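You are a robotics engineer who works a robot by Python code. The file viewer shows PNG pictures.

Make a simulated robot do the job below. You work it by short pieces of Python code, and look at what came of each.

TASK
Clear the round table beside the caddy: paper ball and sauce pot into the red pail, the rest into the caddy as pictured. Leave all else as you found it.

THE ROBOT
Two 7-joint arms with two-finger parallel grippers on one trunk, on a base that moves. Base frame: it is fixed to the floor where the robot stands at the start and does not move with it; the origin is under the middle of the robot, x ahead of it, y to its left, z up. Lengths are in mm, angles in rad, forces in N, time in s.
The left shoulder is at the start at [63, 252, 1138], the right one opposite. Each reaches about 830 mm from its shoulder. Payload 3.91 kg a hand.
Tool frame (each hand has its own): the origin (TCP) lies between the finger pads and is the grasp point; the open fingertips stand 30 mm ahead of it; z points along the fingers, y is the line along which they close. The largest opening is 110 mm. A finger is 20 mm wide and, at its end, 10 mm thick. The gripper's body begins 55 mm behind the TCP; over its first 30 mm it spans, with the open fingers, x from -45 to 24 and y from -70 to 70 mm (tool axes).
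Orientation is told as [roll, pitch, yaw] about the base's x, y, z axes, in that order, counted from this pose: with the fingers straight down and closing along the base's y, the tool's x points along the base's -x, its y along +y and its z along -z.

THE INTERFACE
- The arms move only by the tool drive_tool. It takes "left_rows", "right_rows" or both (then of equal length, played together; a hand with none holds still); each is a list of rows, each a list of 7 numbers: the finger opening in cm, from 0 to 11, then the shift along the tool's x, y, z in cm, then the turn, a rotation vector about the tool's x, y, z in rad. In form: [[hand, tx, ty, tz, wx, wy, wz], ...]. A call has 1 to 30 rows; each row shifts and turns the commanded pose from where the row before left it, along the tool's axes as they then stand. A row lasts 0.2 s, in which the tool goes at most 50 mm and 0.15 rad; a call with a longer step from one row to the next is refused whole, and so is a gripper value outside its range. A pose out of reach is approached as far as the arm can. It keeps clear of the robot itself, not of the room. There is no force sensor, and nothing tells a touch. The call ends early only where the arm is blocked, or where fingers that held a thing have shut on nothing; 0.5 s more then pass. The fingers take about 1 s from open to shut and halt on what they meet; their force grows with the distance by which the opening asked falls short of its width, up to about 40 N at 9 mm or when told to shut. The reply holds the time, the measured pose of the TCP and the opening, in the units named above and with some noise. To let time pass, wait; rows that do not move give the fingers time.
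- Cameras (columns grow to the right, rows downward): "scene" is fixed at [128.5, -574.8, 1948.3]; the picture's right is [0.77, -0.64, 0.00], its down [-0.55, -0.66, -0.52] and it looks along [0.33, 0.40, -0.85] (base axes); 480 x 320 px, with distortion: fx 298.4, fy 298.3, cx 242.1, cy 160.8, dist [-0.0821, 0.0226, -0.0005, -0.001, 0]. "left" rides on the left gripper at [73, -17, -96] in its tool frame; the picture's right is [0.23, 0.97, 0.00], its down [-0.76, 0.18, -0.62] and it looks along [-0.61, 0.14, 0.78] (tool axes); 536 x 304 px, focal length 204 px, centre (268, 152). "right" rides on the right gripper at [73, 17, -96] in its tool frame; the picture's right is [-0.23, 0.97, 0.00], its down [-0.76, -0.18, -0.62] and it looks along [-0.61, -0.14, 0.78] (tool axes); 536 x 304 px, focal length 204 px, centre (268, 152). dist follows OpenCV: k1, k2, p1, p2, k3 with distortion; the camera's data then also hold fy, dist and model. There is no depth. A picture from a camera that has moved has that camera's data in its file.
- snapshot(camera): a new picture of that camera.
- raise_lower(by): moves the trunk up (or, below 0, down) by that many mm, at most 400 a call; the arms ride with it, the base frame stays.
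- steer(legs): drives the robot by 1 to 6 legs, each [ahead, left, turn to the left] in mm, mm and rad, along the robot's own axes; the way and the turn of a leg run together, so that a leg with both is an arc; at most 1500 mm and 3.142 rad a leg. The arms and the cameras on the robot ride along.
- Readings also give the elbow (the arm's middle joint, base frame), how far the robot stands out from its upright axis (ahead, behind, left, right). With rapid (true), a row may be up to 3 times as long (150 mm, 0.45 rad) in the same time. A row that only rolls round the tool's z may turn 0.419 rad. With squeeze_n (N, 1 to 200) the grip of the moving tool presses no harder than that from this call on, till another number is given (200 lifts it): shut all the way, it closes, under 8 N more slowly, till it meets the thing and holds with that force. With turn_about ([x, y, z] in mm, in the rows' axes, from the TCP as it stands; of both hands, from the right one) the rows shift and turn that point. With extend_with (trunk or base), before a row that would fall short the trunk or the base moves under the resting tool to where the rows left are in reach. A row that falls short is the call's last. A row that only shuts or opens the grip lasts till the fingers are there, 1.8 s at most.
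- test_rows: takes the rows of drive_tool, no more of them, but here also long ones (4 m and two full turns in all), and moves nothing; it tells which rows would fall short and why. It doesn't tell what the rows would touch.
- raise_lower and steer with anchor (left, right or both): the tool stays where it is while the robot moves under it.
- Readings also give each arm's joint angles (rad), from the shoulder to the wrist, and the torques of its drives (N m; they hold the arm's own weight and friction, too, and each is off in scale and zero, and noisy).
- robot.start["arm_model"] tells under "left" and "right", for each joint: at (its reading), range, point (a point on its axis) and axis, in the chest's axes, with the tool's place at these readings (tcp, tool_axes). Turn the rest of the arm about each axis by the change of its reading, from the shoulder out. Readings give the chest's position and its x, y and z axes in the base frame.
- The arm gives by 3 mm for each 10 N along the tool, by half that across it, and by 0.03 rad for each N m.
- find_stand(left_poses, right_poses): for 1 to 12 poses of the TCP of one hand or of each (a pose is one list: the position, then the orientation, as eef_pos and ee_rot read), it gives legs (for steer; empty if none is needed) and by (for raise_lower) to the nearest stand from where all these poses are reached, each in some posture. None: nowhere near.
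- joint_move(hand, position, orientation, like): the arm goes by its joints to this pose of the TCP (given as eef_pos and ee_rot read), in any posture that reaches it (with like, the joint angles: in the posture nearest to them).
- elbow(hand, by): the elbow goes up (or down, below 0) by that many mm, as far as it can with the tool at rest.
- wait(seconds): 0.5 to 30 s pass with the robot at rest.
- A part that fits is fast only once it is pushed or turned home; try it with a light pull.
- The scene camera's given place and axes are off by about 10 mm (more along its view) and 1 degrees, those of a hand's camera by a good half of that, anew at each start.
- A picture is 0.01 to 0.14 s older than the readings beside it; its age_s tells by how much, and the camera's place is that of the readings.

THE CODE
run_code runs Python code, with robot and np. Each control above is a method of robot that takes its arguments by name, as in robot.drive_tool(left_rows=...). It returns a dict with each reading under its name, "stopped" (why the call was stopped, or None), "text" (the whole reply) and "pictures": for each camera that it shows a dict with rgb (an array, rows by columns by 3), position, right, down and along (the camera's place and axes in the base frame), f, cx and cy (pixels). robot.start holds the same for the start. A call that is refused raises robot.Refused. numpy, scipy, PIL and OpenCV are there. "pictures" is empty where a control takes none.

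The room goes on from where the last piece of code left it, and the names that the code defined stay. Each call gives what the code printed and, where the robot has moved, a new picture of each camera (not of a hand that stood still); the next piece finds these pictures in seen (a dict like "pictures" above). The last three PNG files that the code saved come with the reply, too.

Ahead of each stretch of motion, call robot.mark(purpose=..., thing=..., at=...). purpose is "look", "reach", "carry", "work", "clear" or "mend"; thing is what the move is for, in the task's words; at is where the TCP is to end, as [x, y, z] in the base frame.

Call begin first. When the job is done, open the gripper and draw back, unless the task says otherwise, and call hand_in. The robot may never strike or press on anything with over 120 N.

Request:
begin()

```text
The code runs in /workdir/runs/start0.
time: 0.0
left_eef_pos: [431.2, -18.7, 1250.3]
left_ee_rot: [-0.001, 0.001, 0.002]
left_finger_gap: 110.0
left_joint angles: [2.583, 0.084, -1.361, 1.288, 2.056, -1.934, 1.356]
left_joint torques: [14.55, 2.76, 6.51, -2.38, 0.06, -0.01, -0.13]
left_elbow: [348.9, 251.8, 1316.8]
right_eef_pos: [236.6, -360.3, 1235.3]
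right_ee_rot: [-0.001, 0.0, -0.001]
right_finger_gap: 110.0
right_joint angles: [0.803, 1.976, 0.532, 2.171, -0.679, 1.97, -2.304]
right_joint torques: [1.1, 10.19, 3.7, -4.76, 0.02, 0.07, 0.08]
right_elbow: [39.5, -552.8, 1279.9]
trunk travel left (down, up): [-401.0, 113.0]
robot x, y, heading: [2.8, 0.3, 0.002]
stands out: [477.0, 290.0, 321.0, 631.0]
chest position: [45.5, 0.9, 1146.7]
chest axes: [[0.8936, 0.0, -0.4488], [0.0, 1.0, 0.0], [0.4488, 0.0, 0.8936]]
at 0 s; pictures: scene, right, left
```

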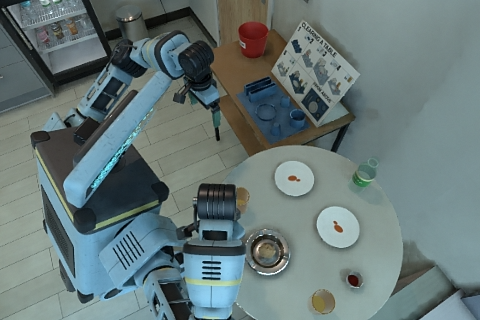

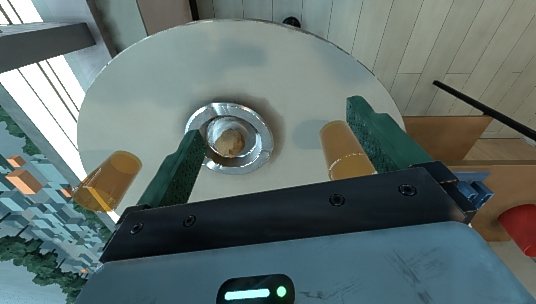

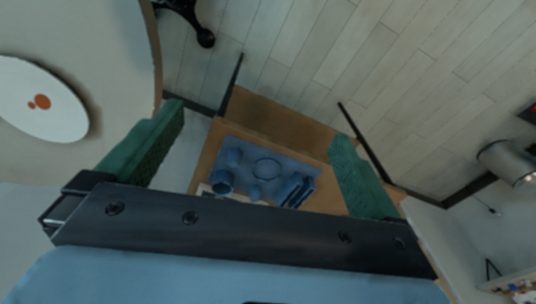

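```python
from PIL import Image
import cv2, json
print(robot.start.keys())
print({k:v for k,v in robot.start.items() if k not in('pictures','text')})
P=robot.start['pictures']
for k,p in P.items():
    print(k,{a:(b if a!='rgb' else b.shape) for a,b in p.items()})
def up(rgb,name,box=None,s=3):
    im=Image.fromarray(rgb)
    if box: im=im.crop(box)
    im=im.resize((int(im.width*s),int(im.height*s)),Image.BICUBIC); im.save(name)
up(P['scene']['rgb'],'a.png',None,3)
up(P['scene']['rgb'],'b.png',(220,10,380,160),7)
up(P['scene']['rgb'],'c.png',(220,140,410,320),6)
```

```text
dict_keys(['stopped', 'text', 'time', 'left_eef_pos', 'left_ee_rot', 'left_finger_gap', 'left_joint angles', 'left_joint torques', 'left_elbow', 'right_eef_pos', 'right_ee_rot', 'right_finger_gap', 'right_joint angles', 'right_joint torques', 'right_elbow', 'trunk travel left (down, up)', 'robot x, y, heading', 'stands out', 'chest position', 'chest axes', 'pictures', 'arm_model'])
{'stopped': None, 'time': 0.0, 'left_eef_pos': [431.2, -18.7, 1250.3], 'left_ee_rot': [-0.001, 0.001, 0.002], 'left_finger_gap': 110.0, 'left_joint angles': [2.583, 0.084, -1.361, 1.288, 2.056, -1.934, 1.356], 'left_joint torques': [14.55, 2.76, 6.51, -2.38, 0.06, -0.01, -0.13], 'left_elbow': [348.9, 251.8, 1316.8], 'right_eef_pos': [236.6, -360.3, 1235.3], 'right_ee_rot': [-0.001, 0.0, -0.001], 'right_finger_gap': 110.0, 'right_joint angles': [0.803, 1.976, 0.532, 2.171, -0.679, 1.97, -2.304], 'right_joint torques': [1.1, 10.19, 3.7, -4.76, 0.02, 0.07, 0.08], 'right_elbow': [39.5, -552.8, 1279.9], 'trunk travel left (down, up)': [-401.0, 113.0], 'robot x, y, heading': [2.8, 0.3, 0.002], 'stands out': [477.0, 290.0, 321.0, 631.0], 'chest position': [45.5, 0.9, 1146.7], 'chest axes': [[0.8936, 0.0, -0.4488], [0.0, 1.0, 0.0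], [0.4488, 0.0, 0.8936]], 'arm_model': {'left': {'at': [2.58291, 0.08412, -1.36083, 1.28893, 2.05635, -1.93382, 1.35699], 'range': [[-1.15192, 2.96706], [-0.40143, 2.56563], [-2.56563, 2.56563], [0.03491, 2.51327], [-2.86234, 2.86234], [-2.00713, 2.00713], [-3.00197, 3.00197]], 'point': [[20.0, 182.0, 0.0], [20.0, 252.0, 0.0], [72.7, 260.4, 84.4], [191.8, 250.7, 286.6], [210.0, 171.5, 349.5], [214.0, -19.1, 434.8], [238.7, -19.2, 385.6]], 'axis': [[0.0, -1.0, 0.0], [-0.8479, 0.0, 0.5301], [-0.5283, -0.084, -0.8449], [0.8386, -0.2076, -0.5037], [-0.0191, 0.9128, -0.4081], [-0.8729, -0.2142, -0.4383], [-0.449, 0.001, 0.8935]], 'slides': [False, False, False, False, False, False, False], 'tcp': [299.3, -19.3, 265.0], 'tool_axes': [[-0.8935, -0.002, -0.449], [-0.0014, 1.0, -0.0018], [0.449, -0.001, -0.8935]]}, 'right': {'at': [0.80303, 1.97501, 0.53302, 2.17084, -0.67981, 1.97083, -2.30436], 'range': [[-1.15192, 2.96706], [-0.40143, 2.56563], [-2.56563, 2.56563], [0.03491, 2.51327], [-2.86234, 2.86234], [-2.00713, 2.00713], [-3.00197, 3.00197]], 'point': [[20.0, -182.0, 0.0], [20.0, -252.0, 0.0], [-8.3, -343.8, 27.3], [-66.3, -552.0, 119.2], [-31.9, -504.1, 203.4], [46.6, -361.2, 334.0], [71.3, -361.2, 284.8]], 'axis': [[0.0, -1.0, 0.0], [-0.6945, 0.0, -0.7195], [-0.283, -0.9194, 0.2732], [-0.9226, 0.3388, 0.1843], [0.376, 0.6841, 0.625], [-0.6637, 0.6695, -0.3335], [0.4491, 0.0002, -0.8935]], 'slides': [False, False, False, False, False, False, False], 'tcp': [132.0, -361.2, 164.2], 'tool_axes': [[-0.8935, 0.0, -0.4491], [-0.0001, 1.0, 0.0001], [0.4491, 0.0002, -0.8935]]}}}
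scene {'position': array([ 128.5, -574.8, 1948.3]), 'right': array([ 0.7682, -0.6402,  0.    ]), 'down': array([-0.5464, -0.6556, -0.5213]), 'along': array([ 0.3337,  0.4004, -0.8534]), 'f': 298.4, 'cx': 242.1, 'cy': 160.8, 'fy': 298.3, 'dist': array([-0.0821,  0.0226, -0.0005, -0.001 ,  0.    ]), 'model': 'radial', 'age_s': 0.038, 'rgb': (320, 480, 3)}
right {'position': array([ 164.4, -343.6, 1329.5]), 'right': array([ 0.2277,  0.9738, -0.    ]), 'down': array([ 0.7612, -0.178 ,  0.6236]), 'along': array([ 0.6072, -0.142 , -0.7817]), 'f': 204.2, 'cx': 268.0, 'cy': 152.0, 'age_s': 0.03, 'rgb': (304, 536, 3)}
left {'position': array([ 359.1,  -35.5, 1344.7]), 'right': array([-0.2277,  0.9738, -0.    ]), 'down': array([0.7618, 0.1781, 0.6227]), 'along': array([ 0.6064,  0.1418, -0.7824]), 'f': 204.2, 'cx': 268.0, 'cy': 152.0, 'age_s': 0.048, 'rgb': (304, 536, 3)}
at 0 s; pictures: a.png, b.png, c.png
```

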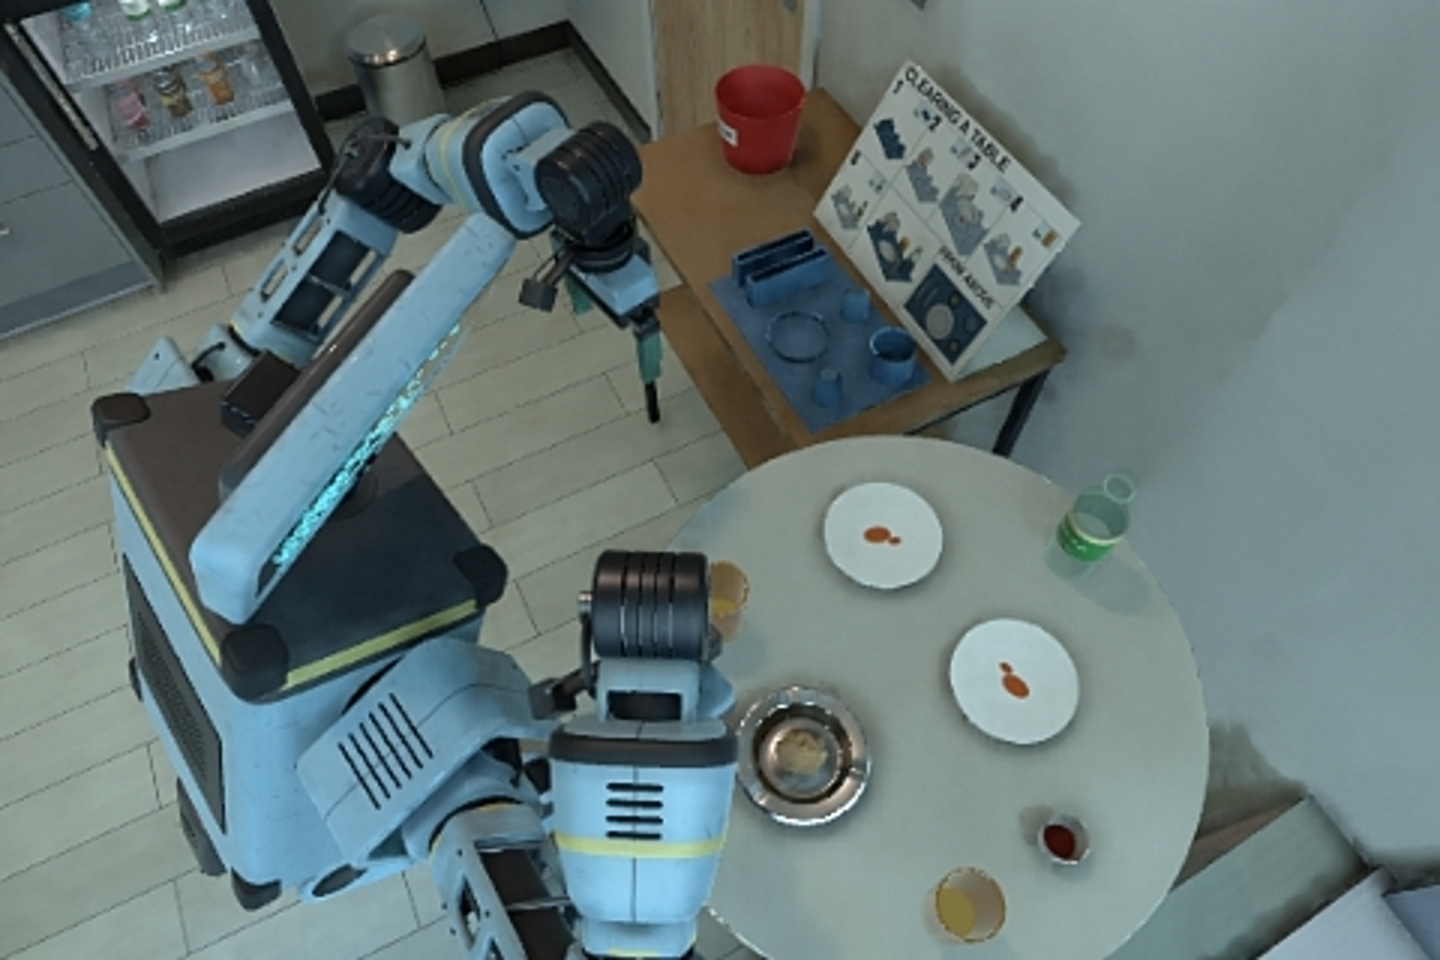

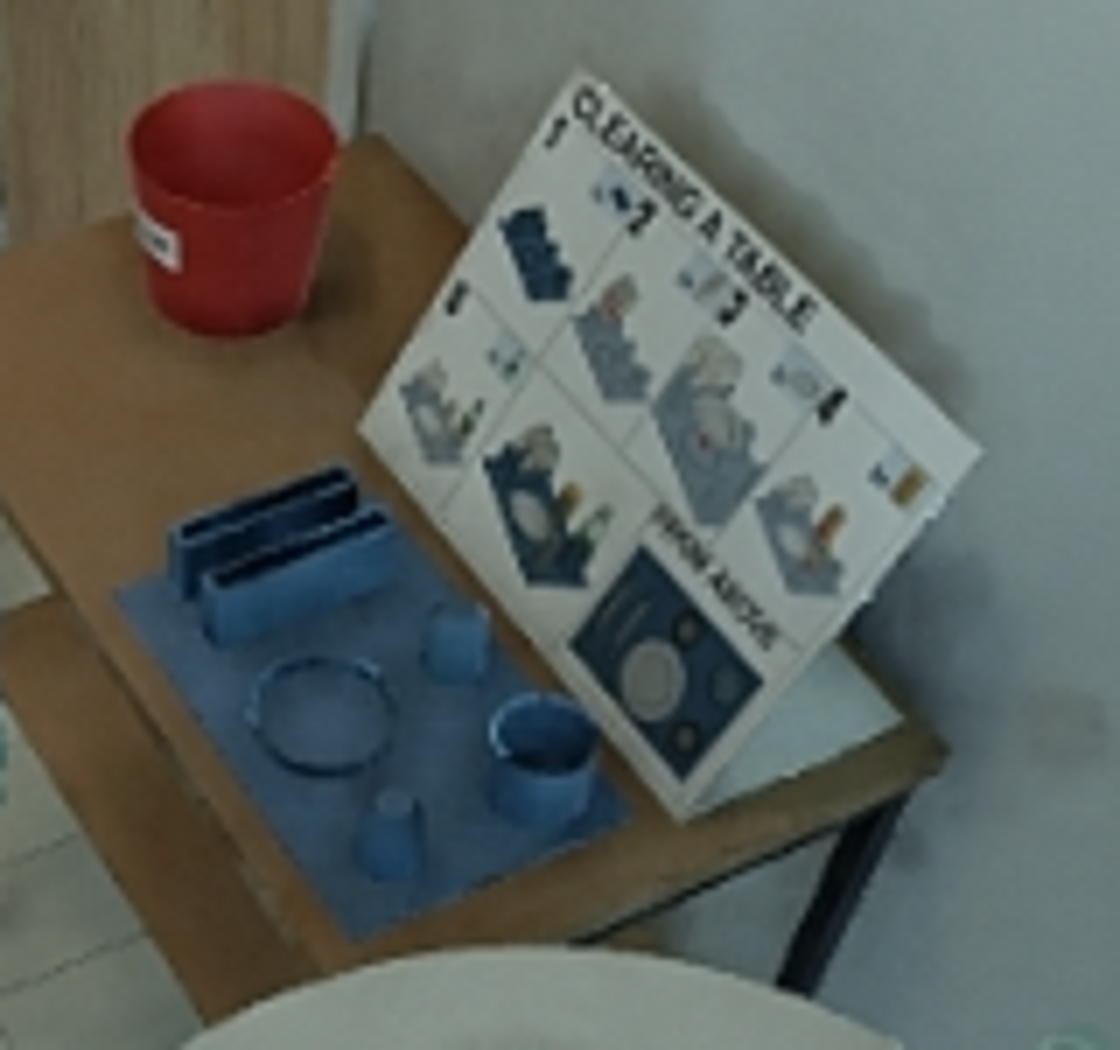

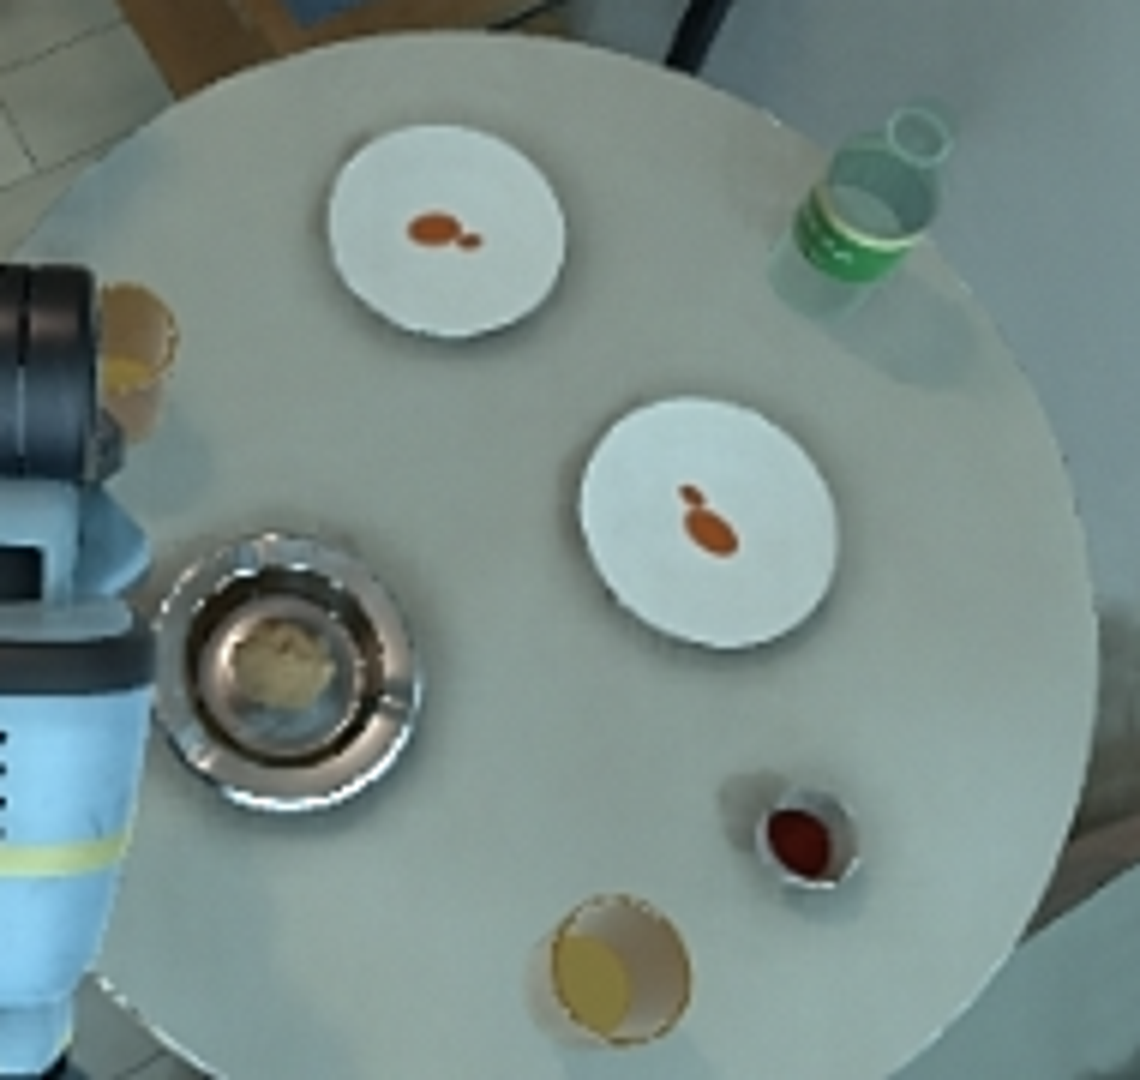

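```python
def avg(cam,n=8):
    fr=[robot.snapshot(camera=cam)['pictures'][cam] for i in range(n)]
    p=dict(fr[-1]); p['rgb']=np.clip(np.mean([f['rgb'].astype(float) for f in fr],0)+.5,0,255).astype(np.uint8)
    return p
S0=avg('scene',16); L0=avg('left',6); R0=avg('right',6)
src=np.float32([[220+580/7,10+68/7],[220+985/7,10+450/7],[220+680/7,10+822/7],[220+358/7,10+430/7]])-0.5
W,H=1400,1050
M=cv2.getPerspectiveTransform(src,np.float32([[0,0],[W,0],[W,H],[0,H]]))
w=cv2.warpPerspective(S0['rgb'],M,(W,H),flags=cv2.INTER_LANCZOS4)
w=np.clip(w.astype(float)*1.6,0,255).astype(np.uint8)
Image.fromarray(w).save('a.png')
up(L0['rgb'],'b.png',None,3);up(R0['rgb'],'c.png',None,3)
```

```text
at 0 s; pictures: a.png, b.png, c.png
```

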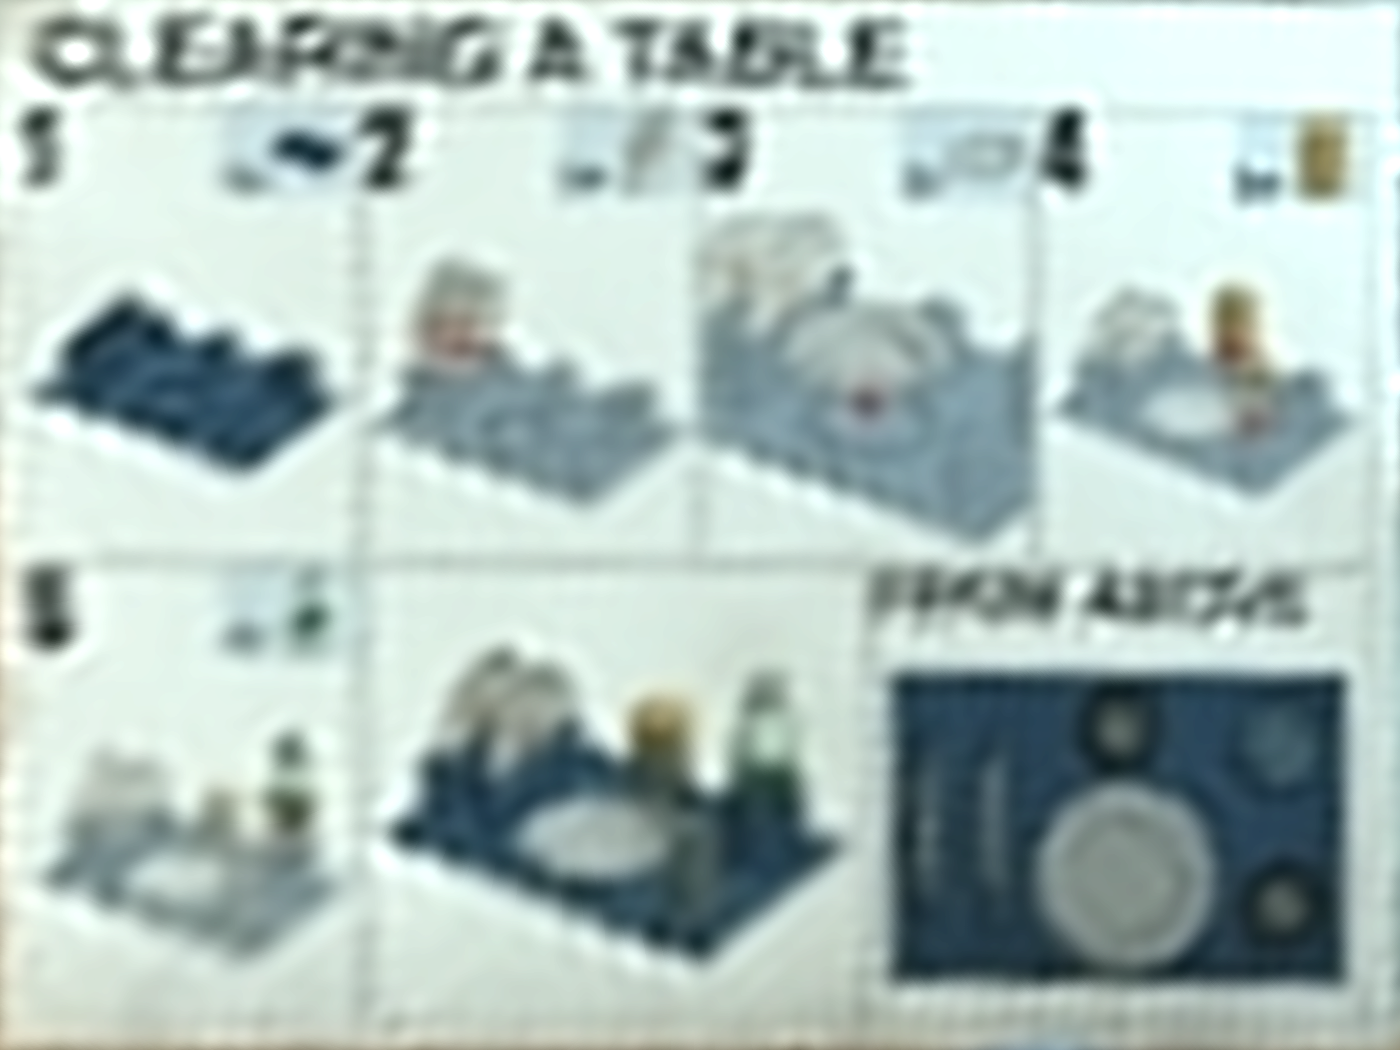

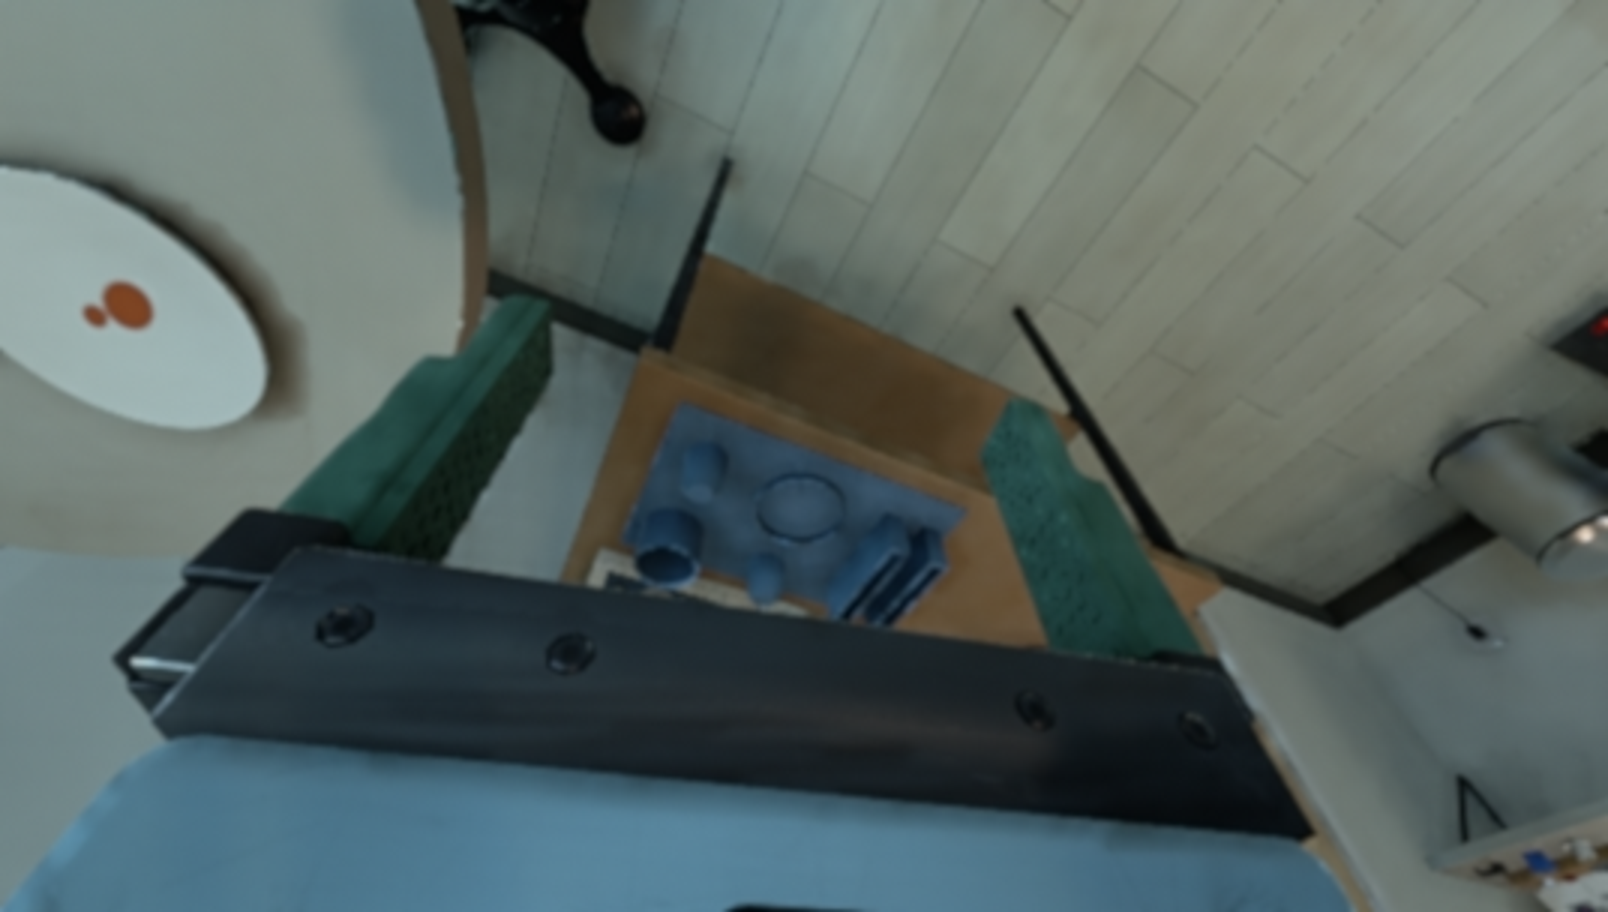

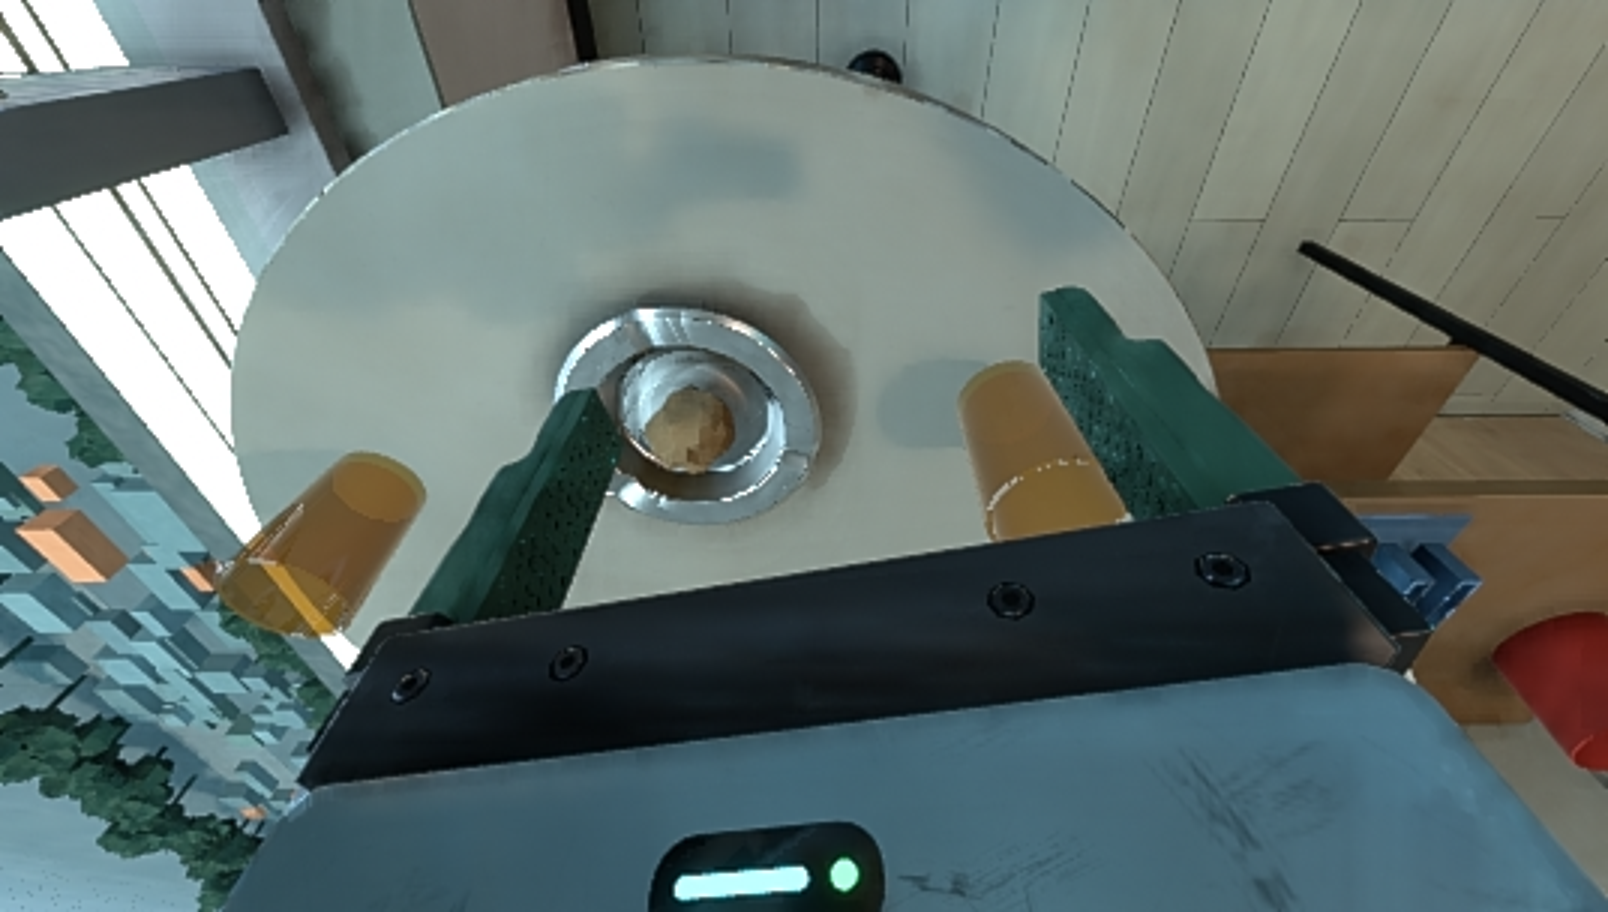

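```python
from scipy.spatial.transform import Rotation as Rot, Slerp
from scipy.optimize import least_squares
np.set_printoptions(precision=3,suppress=True,linewidth=160)
def cam_R(p): return np.array([p['right'],p['down'],p['along']],float)
def ray(p,u,v):
    if p.get('dist') is not None:
        K=np.array([[p['f'],0,p['cx']],[0,p.get('fy',p['f']),p['cy']],[0,0,1]])
        x,y=cv2.undistortPoints(np.array([[[u,v]]],float),K,np.array(p['dist']))[0,0]
    else: x,y=(u-p['cx'])/p['f'],(v-p['cy'])/p['f']
    d=cam_R(p).T@np.array([x,y,1]); return np.array(p['position'],float),d/np.linalg.norm(d)
def proj(p,X):
    X=np.atleast_2d(X).astype(float); c=(X-p['position'])@cam_R(p).T
    x,y=c[:,0]/c[:,2],c[:,1]/c[:,2]
    if p.get('dist') is not None:
        k1,k2,p1,p2,k3=p['dist']; r=x*x+y*y; g=1+k1*r+k2*r*r
        x,y=x*g+2*p1*x*y+p2*(r+2*x*x),y*g+p1*(r+2*y*y)+2*p2*x*y
    return np.c_[p['cx']+p['f']*x,p['cy']+p.get('fy',p['f'])*y]
def onz(p,u,v,z):
    o,d=ray(p,u,v); return o+d*(z-o[2])/d[2]
def tri(*obs):
    A=np.zeros((3,3));b=np.zeros(3);rs=[ray(*o) for o in obs]
    for o,d in rs:
        M=np.eye(3)-np.outer(d,d);A+=M;b+=M@o
    X=np.linalg.solve(A,b); return X,[round(float(np.linalg.norm(np.cross(X-o,d))),1) for o,d in rs]
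def c3(x,y,s=3,o=(0,0)): return (o[0]+x/s-.5,o[1]+y/s-.5)
print('stain',tri((S0,*c3(433,229,6,(220,140))),(L0,*c3(128,305))))
print('stain2',tri((S0,*c3(469,241,6,(220,140))),(L0,*c3(95,315))))
print('ball',tri((S0,*c3(283,662,6,(220,140))),(R0,*c3(690,430))))
print('caddy corner near right',tri((S0,*c3(355,942,7,(220,10))),(L0,*c3(683,402))))
print('caddy corner near left',tri((S0,*c3(115,595,7,(220,10))),(L0,*c3(968,512))),tri((S0,*c3(115,595,7,(220,10))),(L0,*c3(968,512)),(R0,*c3(1472,515))))
print('ring',tri((S0,*c3(322,713,7,(220,10))),(L0,*c3(800,508))))
print('sleeve',tri((S0,*c3(545,733,7,(220,10))),(L0,*c3(667,563))))
print('peg1',tri((S0,*c3(395,802,7,(220,10))),(L0,*c3(700,492))))
print('peg2',tri((S0,*c3(463,610,7,(220,10))),(L0,*c3(765,594))))
print('glass R rim',tri((S0,*c3(622,970,6,(220,140))),(R0,*c3(280,598))))
print('glass R bottom',tri((S0,*c3(580,985,6,(220,140))),(R0,*c3(378,487))))
print('leg foot',tri((S0,*c3(655,420)),(L0,*c3(1018,311))),tri((S0,*c3(655,420)),(R0,*c3(1303,249))))
up(S0['rgb'],'a.png',(220,140,410,320),6);up(S0['rgb'],'b.png',(225,65,325,155),12)
```

```text
stain (array([ 554.692, -320.561, 1072.23 ]), [1.0, 1.0])
stain2 (array([ 564.667, -338.776, 1071.856]), [1.3, 1.3])
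ball (array([ 331.075, -444.456, 1073.569]), [0.9, 0.9])
caddy corner near right (array([705.67 , -75.34 , 852.059]), [3.6, 3.6])
caddy corner near left (array([773.913, 246.995, 859.304]), [4.9, 4.9]) (array([778.489, 251.989, 851.772]), [5.3, 4.8, 1.4])
ring (array([802.694,  64.295, 870.867]), [7.0, 7.0])
sleeve (array([878.17 , -63.255, 909.107]), [7.3, 7.3])
peg1 (array([763.507, -42.663, 913.13 ]), [5.4, 5.4])
peg2 (array([919.415,  51.634, 898.746]), [9.1, 9.1])
glass R rim (array([ 336.569, -643.522, 1141.39 ]), [0.5, 0.5])
glass R bottom (array([ 338.295, -642.287, 1059.119]), [0.5, 0.5])
leg foot (array([808.897, 527.87 , 144.97 ]), [4.8, 4.8]) (array([864.833, 598.978,  18.687]), [6.9, 6.9])
at 0 s; pictures: a.png, b.png
```

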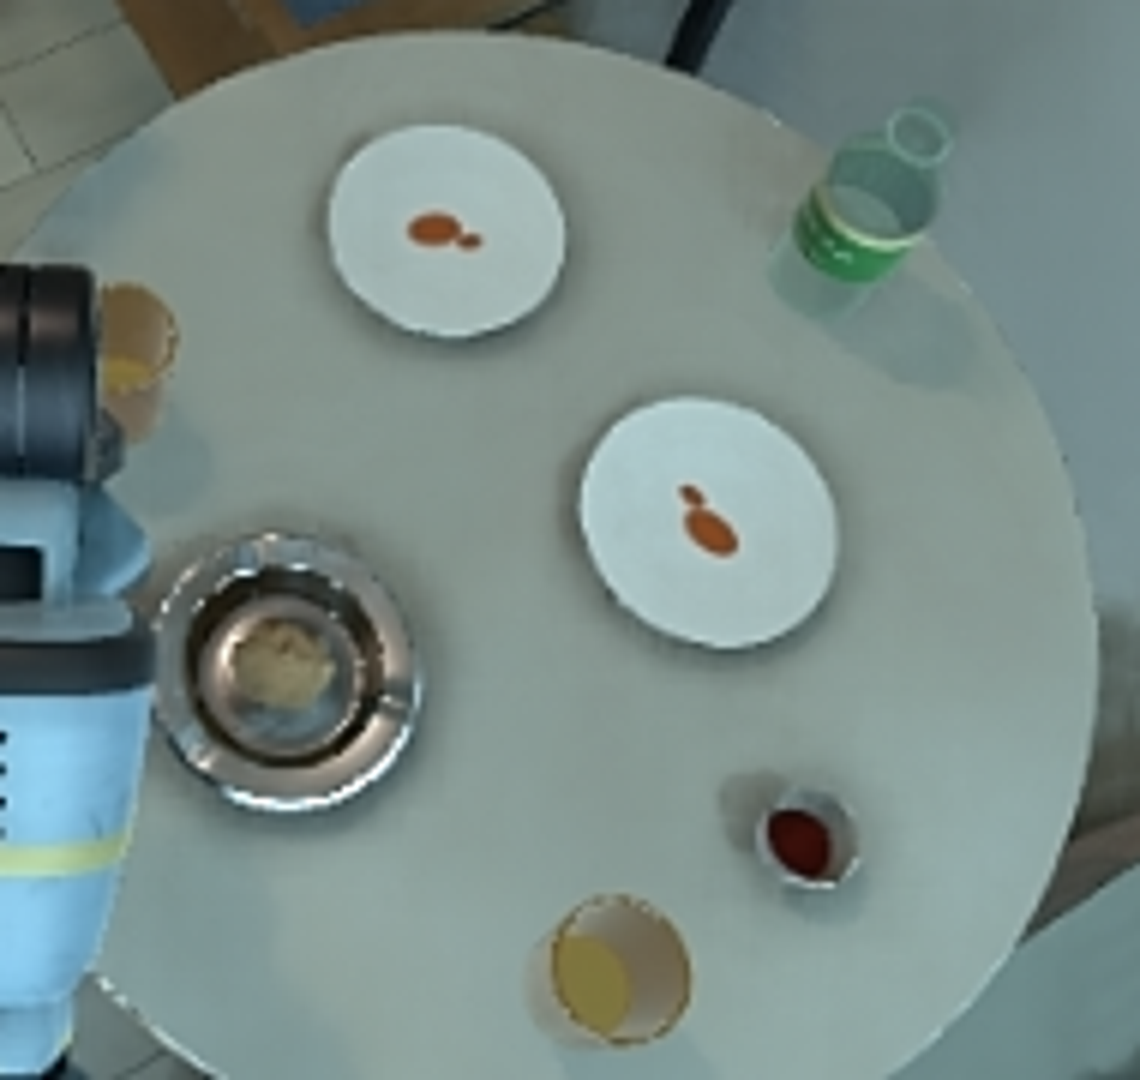

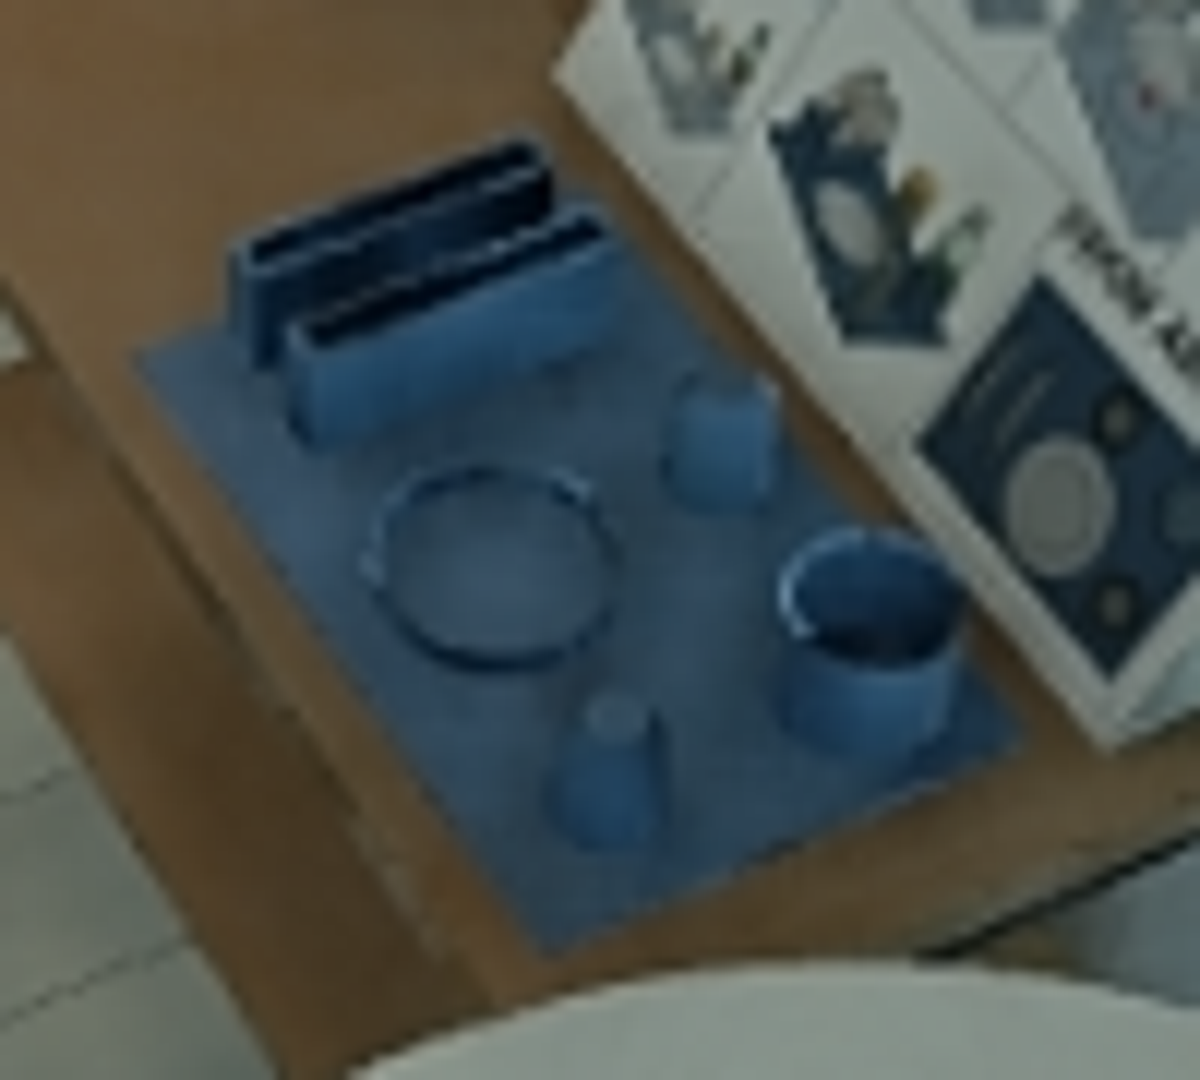

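```python
def ortho(p,z,x0,x1,y0,y1,s=1.0,grid=50,gain=1.3):
    # picture: up = +x, left = +y
    xs=np.arange(x1,x0,-1/s); ys=np.arange(y1,y0,-1/s)
    Y,X=np.meshgrid(ys,xs); Pn=np.c_[X.ravel(),Y.ravel(),np.full(X.size,z)]
    uv=proj(p,Pn).reshape(*X.shape,2).astype(np.float32)
    dep=((Pn-p['position'])@np.array(p['along'])).reshape(X.shape); uv[dep<1]=-10
    im=cv2.remap(p['rgb'],uv[...,0],uv[...,1],cv2.INTER_CUBIC)
    im=np.clip(im*float(gain),0,255).astype(np.uint8)
    if grid:
        ov=im.copy()
        for x in range(int(np.ceil(x0/grid))*grid,int(x1),grid):
            r=int((x1-x)*s); cv2.line(ov,(0,r),(im.shape[1],r),(255,255,0),1)
        for y in range(int(np.ceil(y0/grid))*grid,int(y1),grid):
            c=int((y1-y)*s); cv2.line(ov,(c,0),(c,im.shape[0]),(255,255,0),1)
        im=cv2.addWeighted(im,.75,ov,.25,0)
        for x in range(int(np.ceil(x0/grid))*grid,int(x1),grid): cv2.putText(im,str(x),(0,int((x1-x)*s)-2),0,.4,(255,255,0),1)
        for y in range(int(np.ceil(y0/grid))*grid,int(y1),grid): cv2.putText(im,str(y),(int((y1-y)*s)+2,12),0,.4,(255,255,0),1)
    return im
def sv(im,n): Image.fromarray(im).save(n)
sv(ortho(S0,1055,50,900,-900,-100,1.4),'a.png')
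sv(ortho(S0,852,550,1350,-300,750,1.2),'b.png')
sv(ortho(S0,0,-500,1700,-1400,1500,.45,200),'c.png')
def circ(pts):
    pts=np.array(pts)[:,:2];A=np.c_[2*pts,np.ones(len(pts))];s=np.linalg.lstsq(A,(pts**2).sum(1),rcond=None)[0]
    r=np.sqrt(s[2]+s[0]**2+s[1]**2);return s[:2],r,np.std(np.linalg.norm(pts-s[:2],axis=1))
for z in (1040,1050,1060):
    print(z,circ([onz(S0,*c3(x,y,6,(220,140)),z) for x,y in [(20,245),(175,100),(450,30),(680,68),(960,275),(1098,650),(1018,945),(890,1078),(170,1065),(95,985)]]))
    print(z,circ([onz(R0,*c3(x,y),z) for x,y in [(232,400),(255,285),(345,175),(445,108),(700,55),(900,85),(1100,200),(1215,385),(260,530)]]))
```

```text
1040 (array([ 479.36 , -460.465]), np.float64(313.1720618403961), np.float64(2.175524749331985))
1040 (array([ 494.26 , -467.343]), np.float64(321.5880527986942), np.float64(1.3818142191078628))
1050 (array([ 475.498, -461.724]), np.float64(309.7241694938098), np.float64(2.1515731391885304))
1050 (array([ 482.865, -463.069]), np.float64(310.4796571924962), np.float64(1.3340831579988903))
1060 (array([ 471.635, -462.983]), np.float64(306.2762771472247), np.float64(2.12762152904504))
1060 (array([ 471.471, -458.794]), np.float64(299.371261586297), np.float64(1.286352096889899))
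at 0 s; pictures: a.png, b.png, c.png
```

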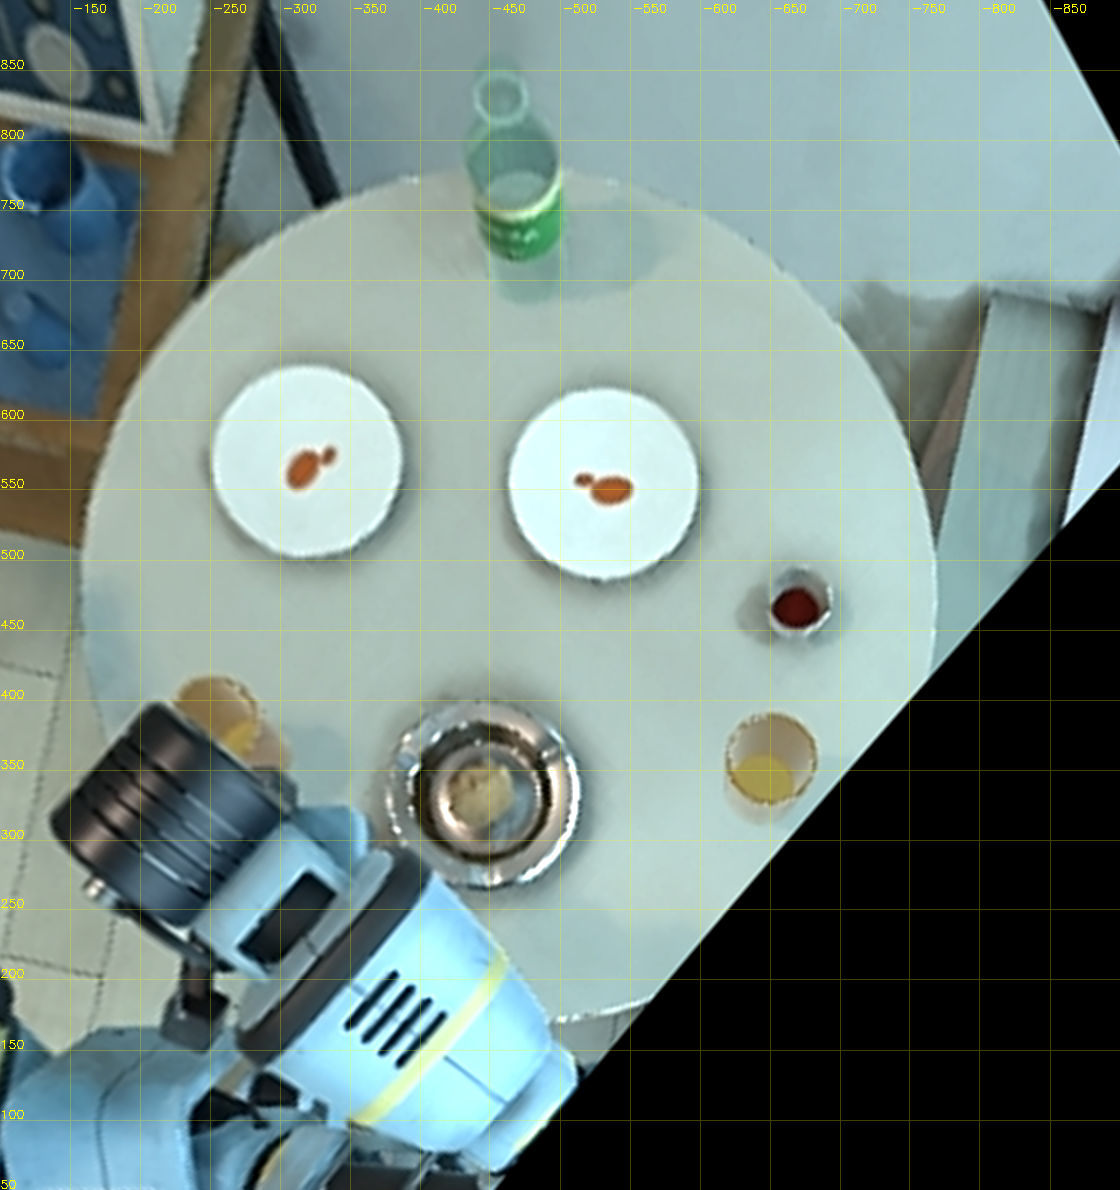

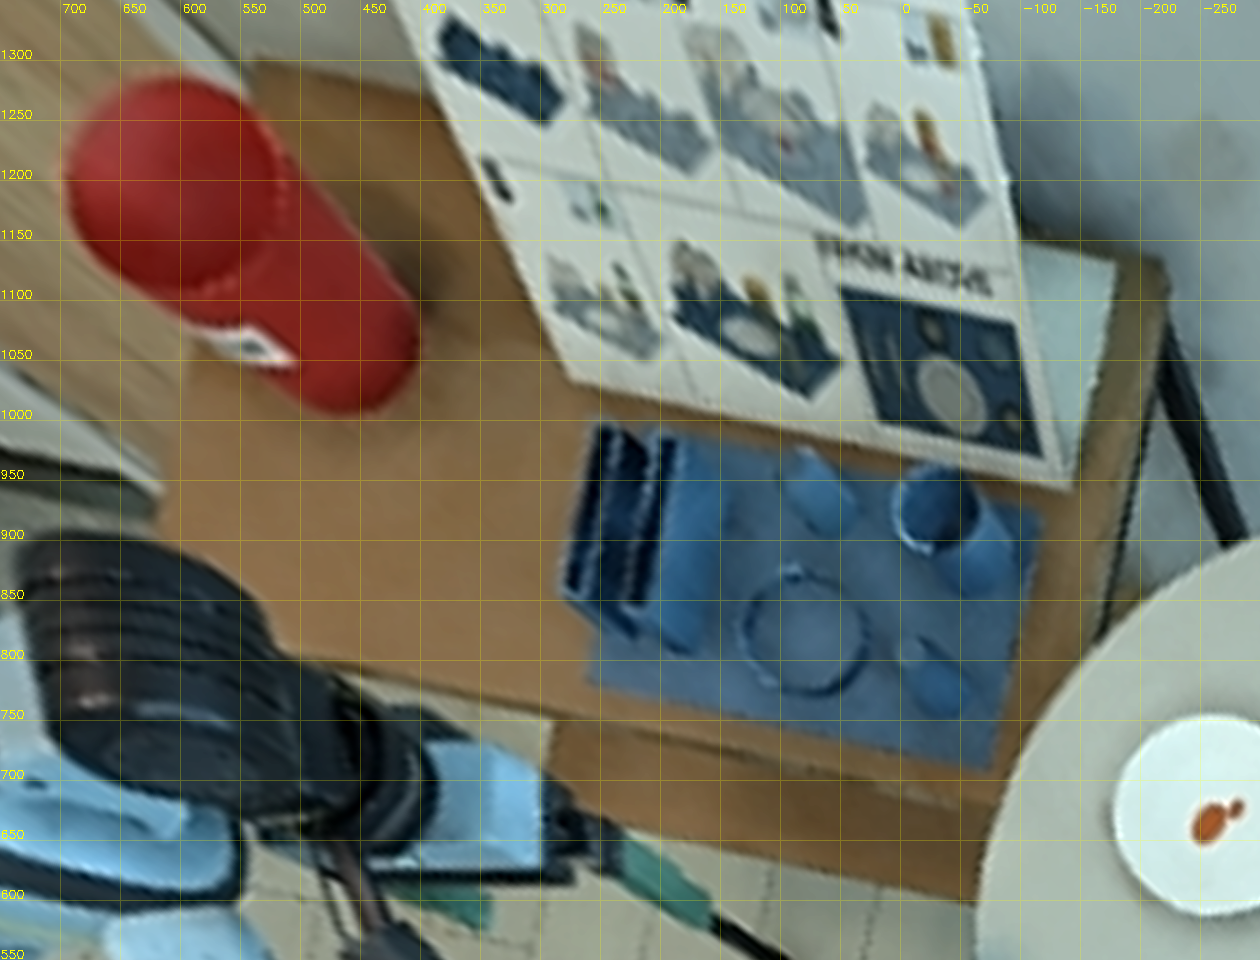

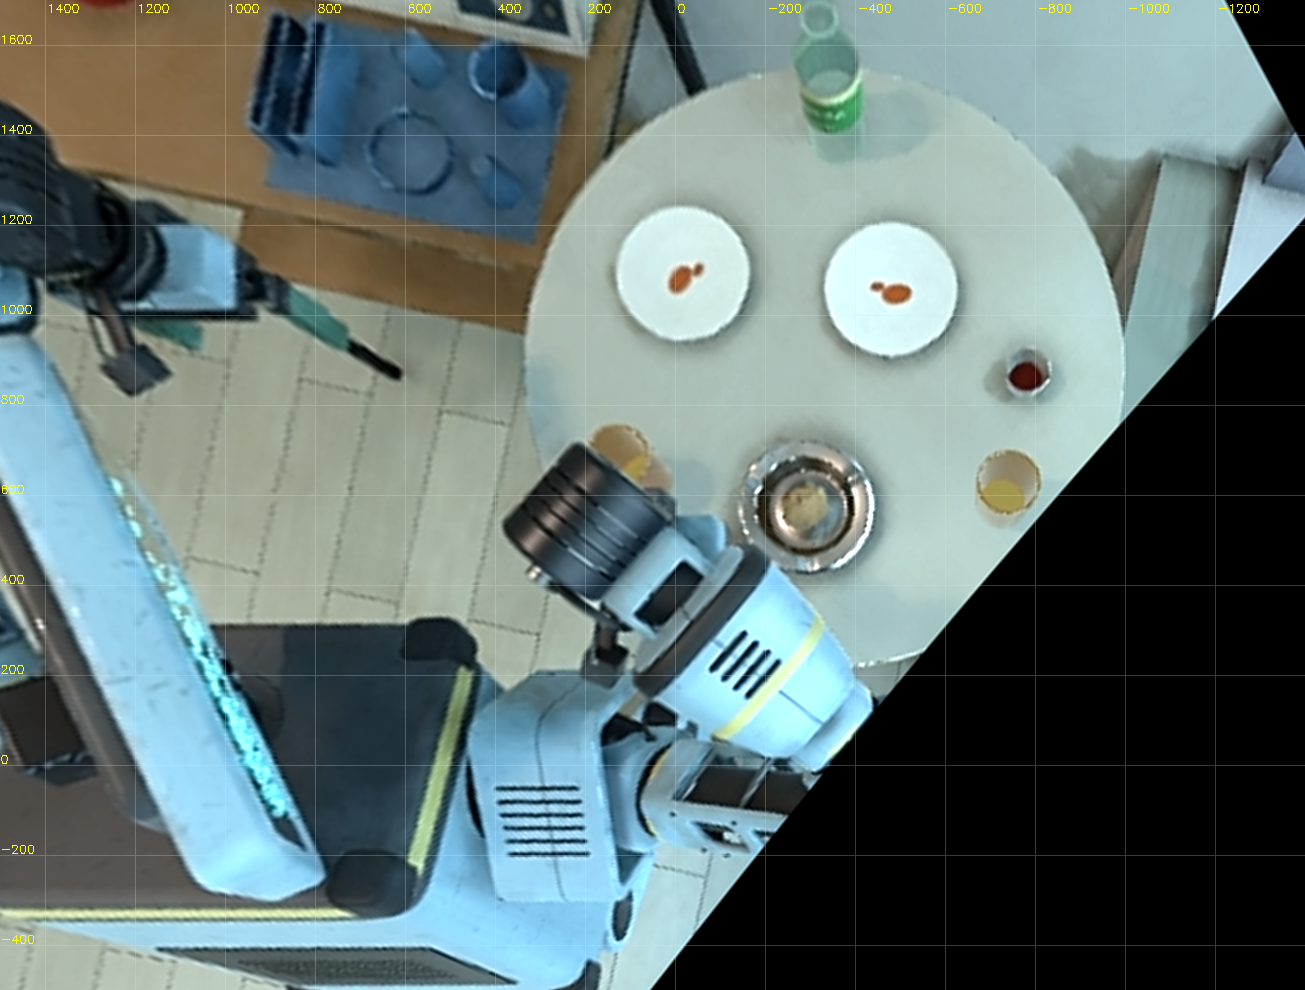

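```python
AM=robot.start['arm_model']
R_DOWN=np.diag([-1.,1,-1])
def rpy2R(r): return Rot.from_euler('xyz',r).as_matrix()@R_DOWN
def R2rpy(R): return Rot.from_matrix(R@R_DOWN.T).as_euler('xyz')
def rod(a,t):
    K=np.array([[0,-a[2],a[1]],[a[2],0,-a[0]],[-a[1],a[0],0]]);return np.eye(3)+np.sin(t)*K+(1-np.cos(t))*K@K
MD={h:dict(at=np.array(AM[h]['at']),rg=np.array(AM[h]['range']),pt=np.array(AM[h]['point']),ax=np.array([np.array(a)/np.linalg.norm(a) for a in AM[h]['axis']]),tcp=np.array(AM[h]['tcp']),R=Rot.from_matrix(np.array(AM[h]['tool_axes']).T).as_matrix()) for h in AM}
def fk(h,q,ch):
    m=MD[h];R=ch[1].copy();t=ch[0].copy();pts=[];axs=[]
    for i in range(7):
        pts.append(R@m['pt'][i]+t);axs.append(R@m['ax'][i])
        Ri=rod(m['ax'][i],q[i]-m['at'][i]);t=t+R@(m['pt'][i]-Ri@m['pt'][i]);R=R@Ri
    return R@m['tcp']+t,R@m['R'],np.array(pts),np.array(axs)
def chest(r): return np.array(r['chest position'],float),np.array(r['chest axes'],float).T
ST=robot.start
for h in('left','right'):
    p,R,pts,_=fk(h,ST[h+'_joint angles'],chest(ST));print(h,p,R2rpy(R));print(pts)
    p,R,pts,ax=fk(h,np.zeros(7),(np.zeros(3),np.eye(3)));print('zero',p,R,pts,ax,sep='\n')
print('table feet',onz(L0,*c3(618,115),25),onz(R0,*c3(875,68),25),'side legs',onz(L0,*c3(728,160),0),onz(L0,*c3(1018,311),0),onz(R0,*c3(1303,249),0))
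# gripper geometry in tool frame from right cam
def toolcam(p,pos,R): 
    q=dict(p);q['position']=R.T@(p['position']-pos)
    for k in('right','down','along'):q[k]=R.T@p[k]
    return q
tc=toolcam(R0,np.array(ST['right_eef_pos']),rpy2R(ST['right_ee_rot']));print(tc['position'])
def onax(p,u,v,i,val):
    o,d=ray(p,u,v);return o+d*(val-o[i])/d[i]
for n,xy in dict(railL=(385,635),railR=(1275,503)).items(): print(n,onax(tc,*c3(*xy),2,-55))
for n,xy in dict(tipL=(596,389),tipLo=(567,393),tipR=(1040,293),tipRo=(1083,287)).items(): print(n,onax(tc,*c3(*xy),2,30))
print(robot.find_stand(right_poses=[[1065,465,1050,0,0,0]],left_poses=[[1065,465,1050,0,0,0]]))
print(robot.find_stand(right_poses=[[460,-667,1090,0,0,0]],left_poses=[[331,-444,1090,0,0,0]]))
```

```text
left [ 432.122  -18.348 1249.265] [-0.001 -0.     0.002]
[[  63.372  182.9   1137.724]
 [  63.372  252.9   1137.724]
 [ 148.34   261.288 1189.5  ]
 [ 345.505  251.559 1316.747]
 [ 390.063  172.406 1364.803]
 [ 432.073  -18.142 1439.28 ]
 [ 432.073  -18.244 1384.23 ]]
zero
[  20.111  252.028 -829.979]
[[-1.  0. -0.]
 [ 0.  1.  0.]
 [ 0.  0. -1.]]
[[  20.     182.       0.   ]
 [  20.     252.       0.   ]
 [  20.051  252.01   -99.856]
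 [  50.045  251.963 -332.802]
 [  20.088  251.944 -431.103]
 [  20.115  252.001 -639.958]
 [  20.142  251.977 -695.01 ]]
[[ 0. -1.  0.]
 [ 1.  0. -0.]
 [ 0.  0.  1.]
 [-0. -1.  0.]
 [ 0. -0.  1.]
 [-0. -1. -0.]
 [ 0. -0.  1.]]
right [ 237.144 -360.121 1234.073] [ 0.     0.001 -0.001]
[[  63.372 -181.1   1137.724]
 [  63.372 -251.1   1137.724]
 [  50.306 -342.861 1174.906]
 [  39.68  -550.967 1283.236]
 [ 108.299 -503.054 1342.924]
 [ 237.231 -360.158 1424.134]
 [ 237.166 -360.148 1369.084]]
zero
[  20.01  -252.126 -830.096]
[[-1.  0. -0.]
 [ 0.  1. -0.]
 [ 0. -0. -1.]]
[[  20.    -182.       0.   ]
 [  20.    -252.       0.   ]
 [  19.993 -252.048  -99.867]
 [  49.959 -251.983 -332.802]
 [  19.975 -252.002 -431.13 ]
 [  19.915 -252.049 -640.03 ]
 [  19.939 -252.072 -695.082]]
[[ 0. -1.  0.]
 [-1.  0. -0.]
 [ 0. -0. -1.]
 [-0. -1.  0.]
 [-0. -0. -1.]
 [-0. -1.  0.]
 [-0. -0. -1.]]
table feet [ 651.133 -334.131   25.   ] [ 329.429 -253.193   25.   ] side legs [ 687.897 -119.651    0.   ] [857.574 595.475   0.   ] [877.397 605.318   0.   ]
[ 72.217  16.534 -94.217]
railL [ 28.41 -39.55 -55.  ]
railR [ 27.51   48.165 -55.   ]
tipL [  7.378 -49.64   30.   ]
tipLo [  7.914 -56.88   30.   ]
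tipR [ 8.113 53.189 30.   ]
tipRo [ 7.418 62.077 30.   ]
{'stopped': None, 'text': 'legs: [[600.0, 375.0, 0.0], [0.0, 0.0, 0.262]]\nby: 100.0', 'legs': [[600.0, 375.0, 0.0], [0.0, 0.0, 0.262]], 'by': 100.0, 'pictures': {}}
{'stopped': None, 'text': 'legs: [[0.0, -225.0, 0.0], [0.0, 0.0, -0.262]]\nby: 0.0', 'legs': [[0.0, -225.0, 0.0], [0.0, 0.0, -0.262]], 'by': 0.0, 'pictures': {}}
at 0 s; pictures: scene
```

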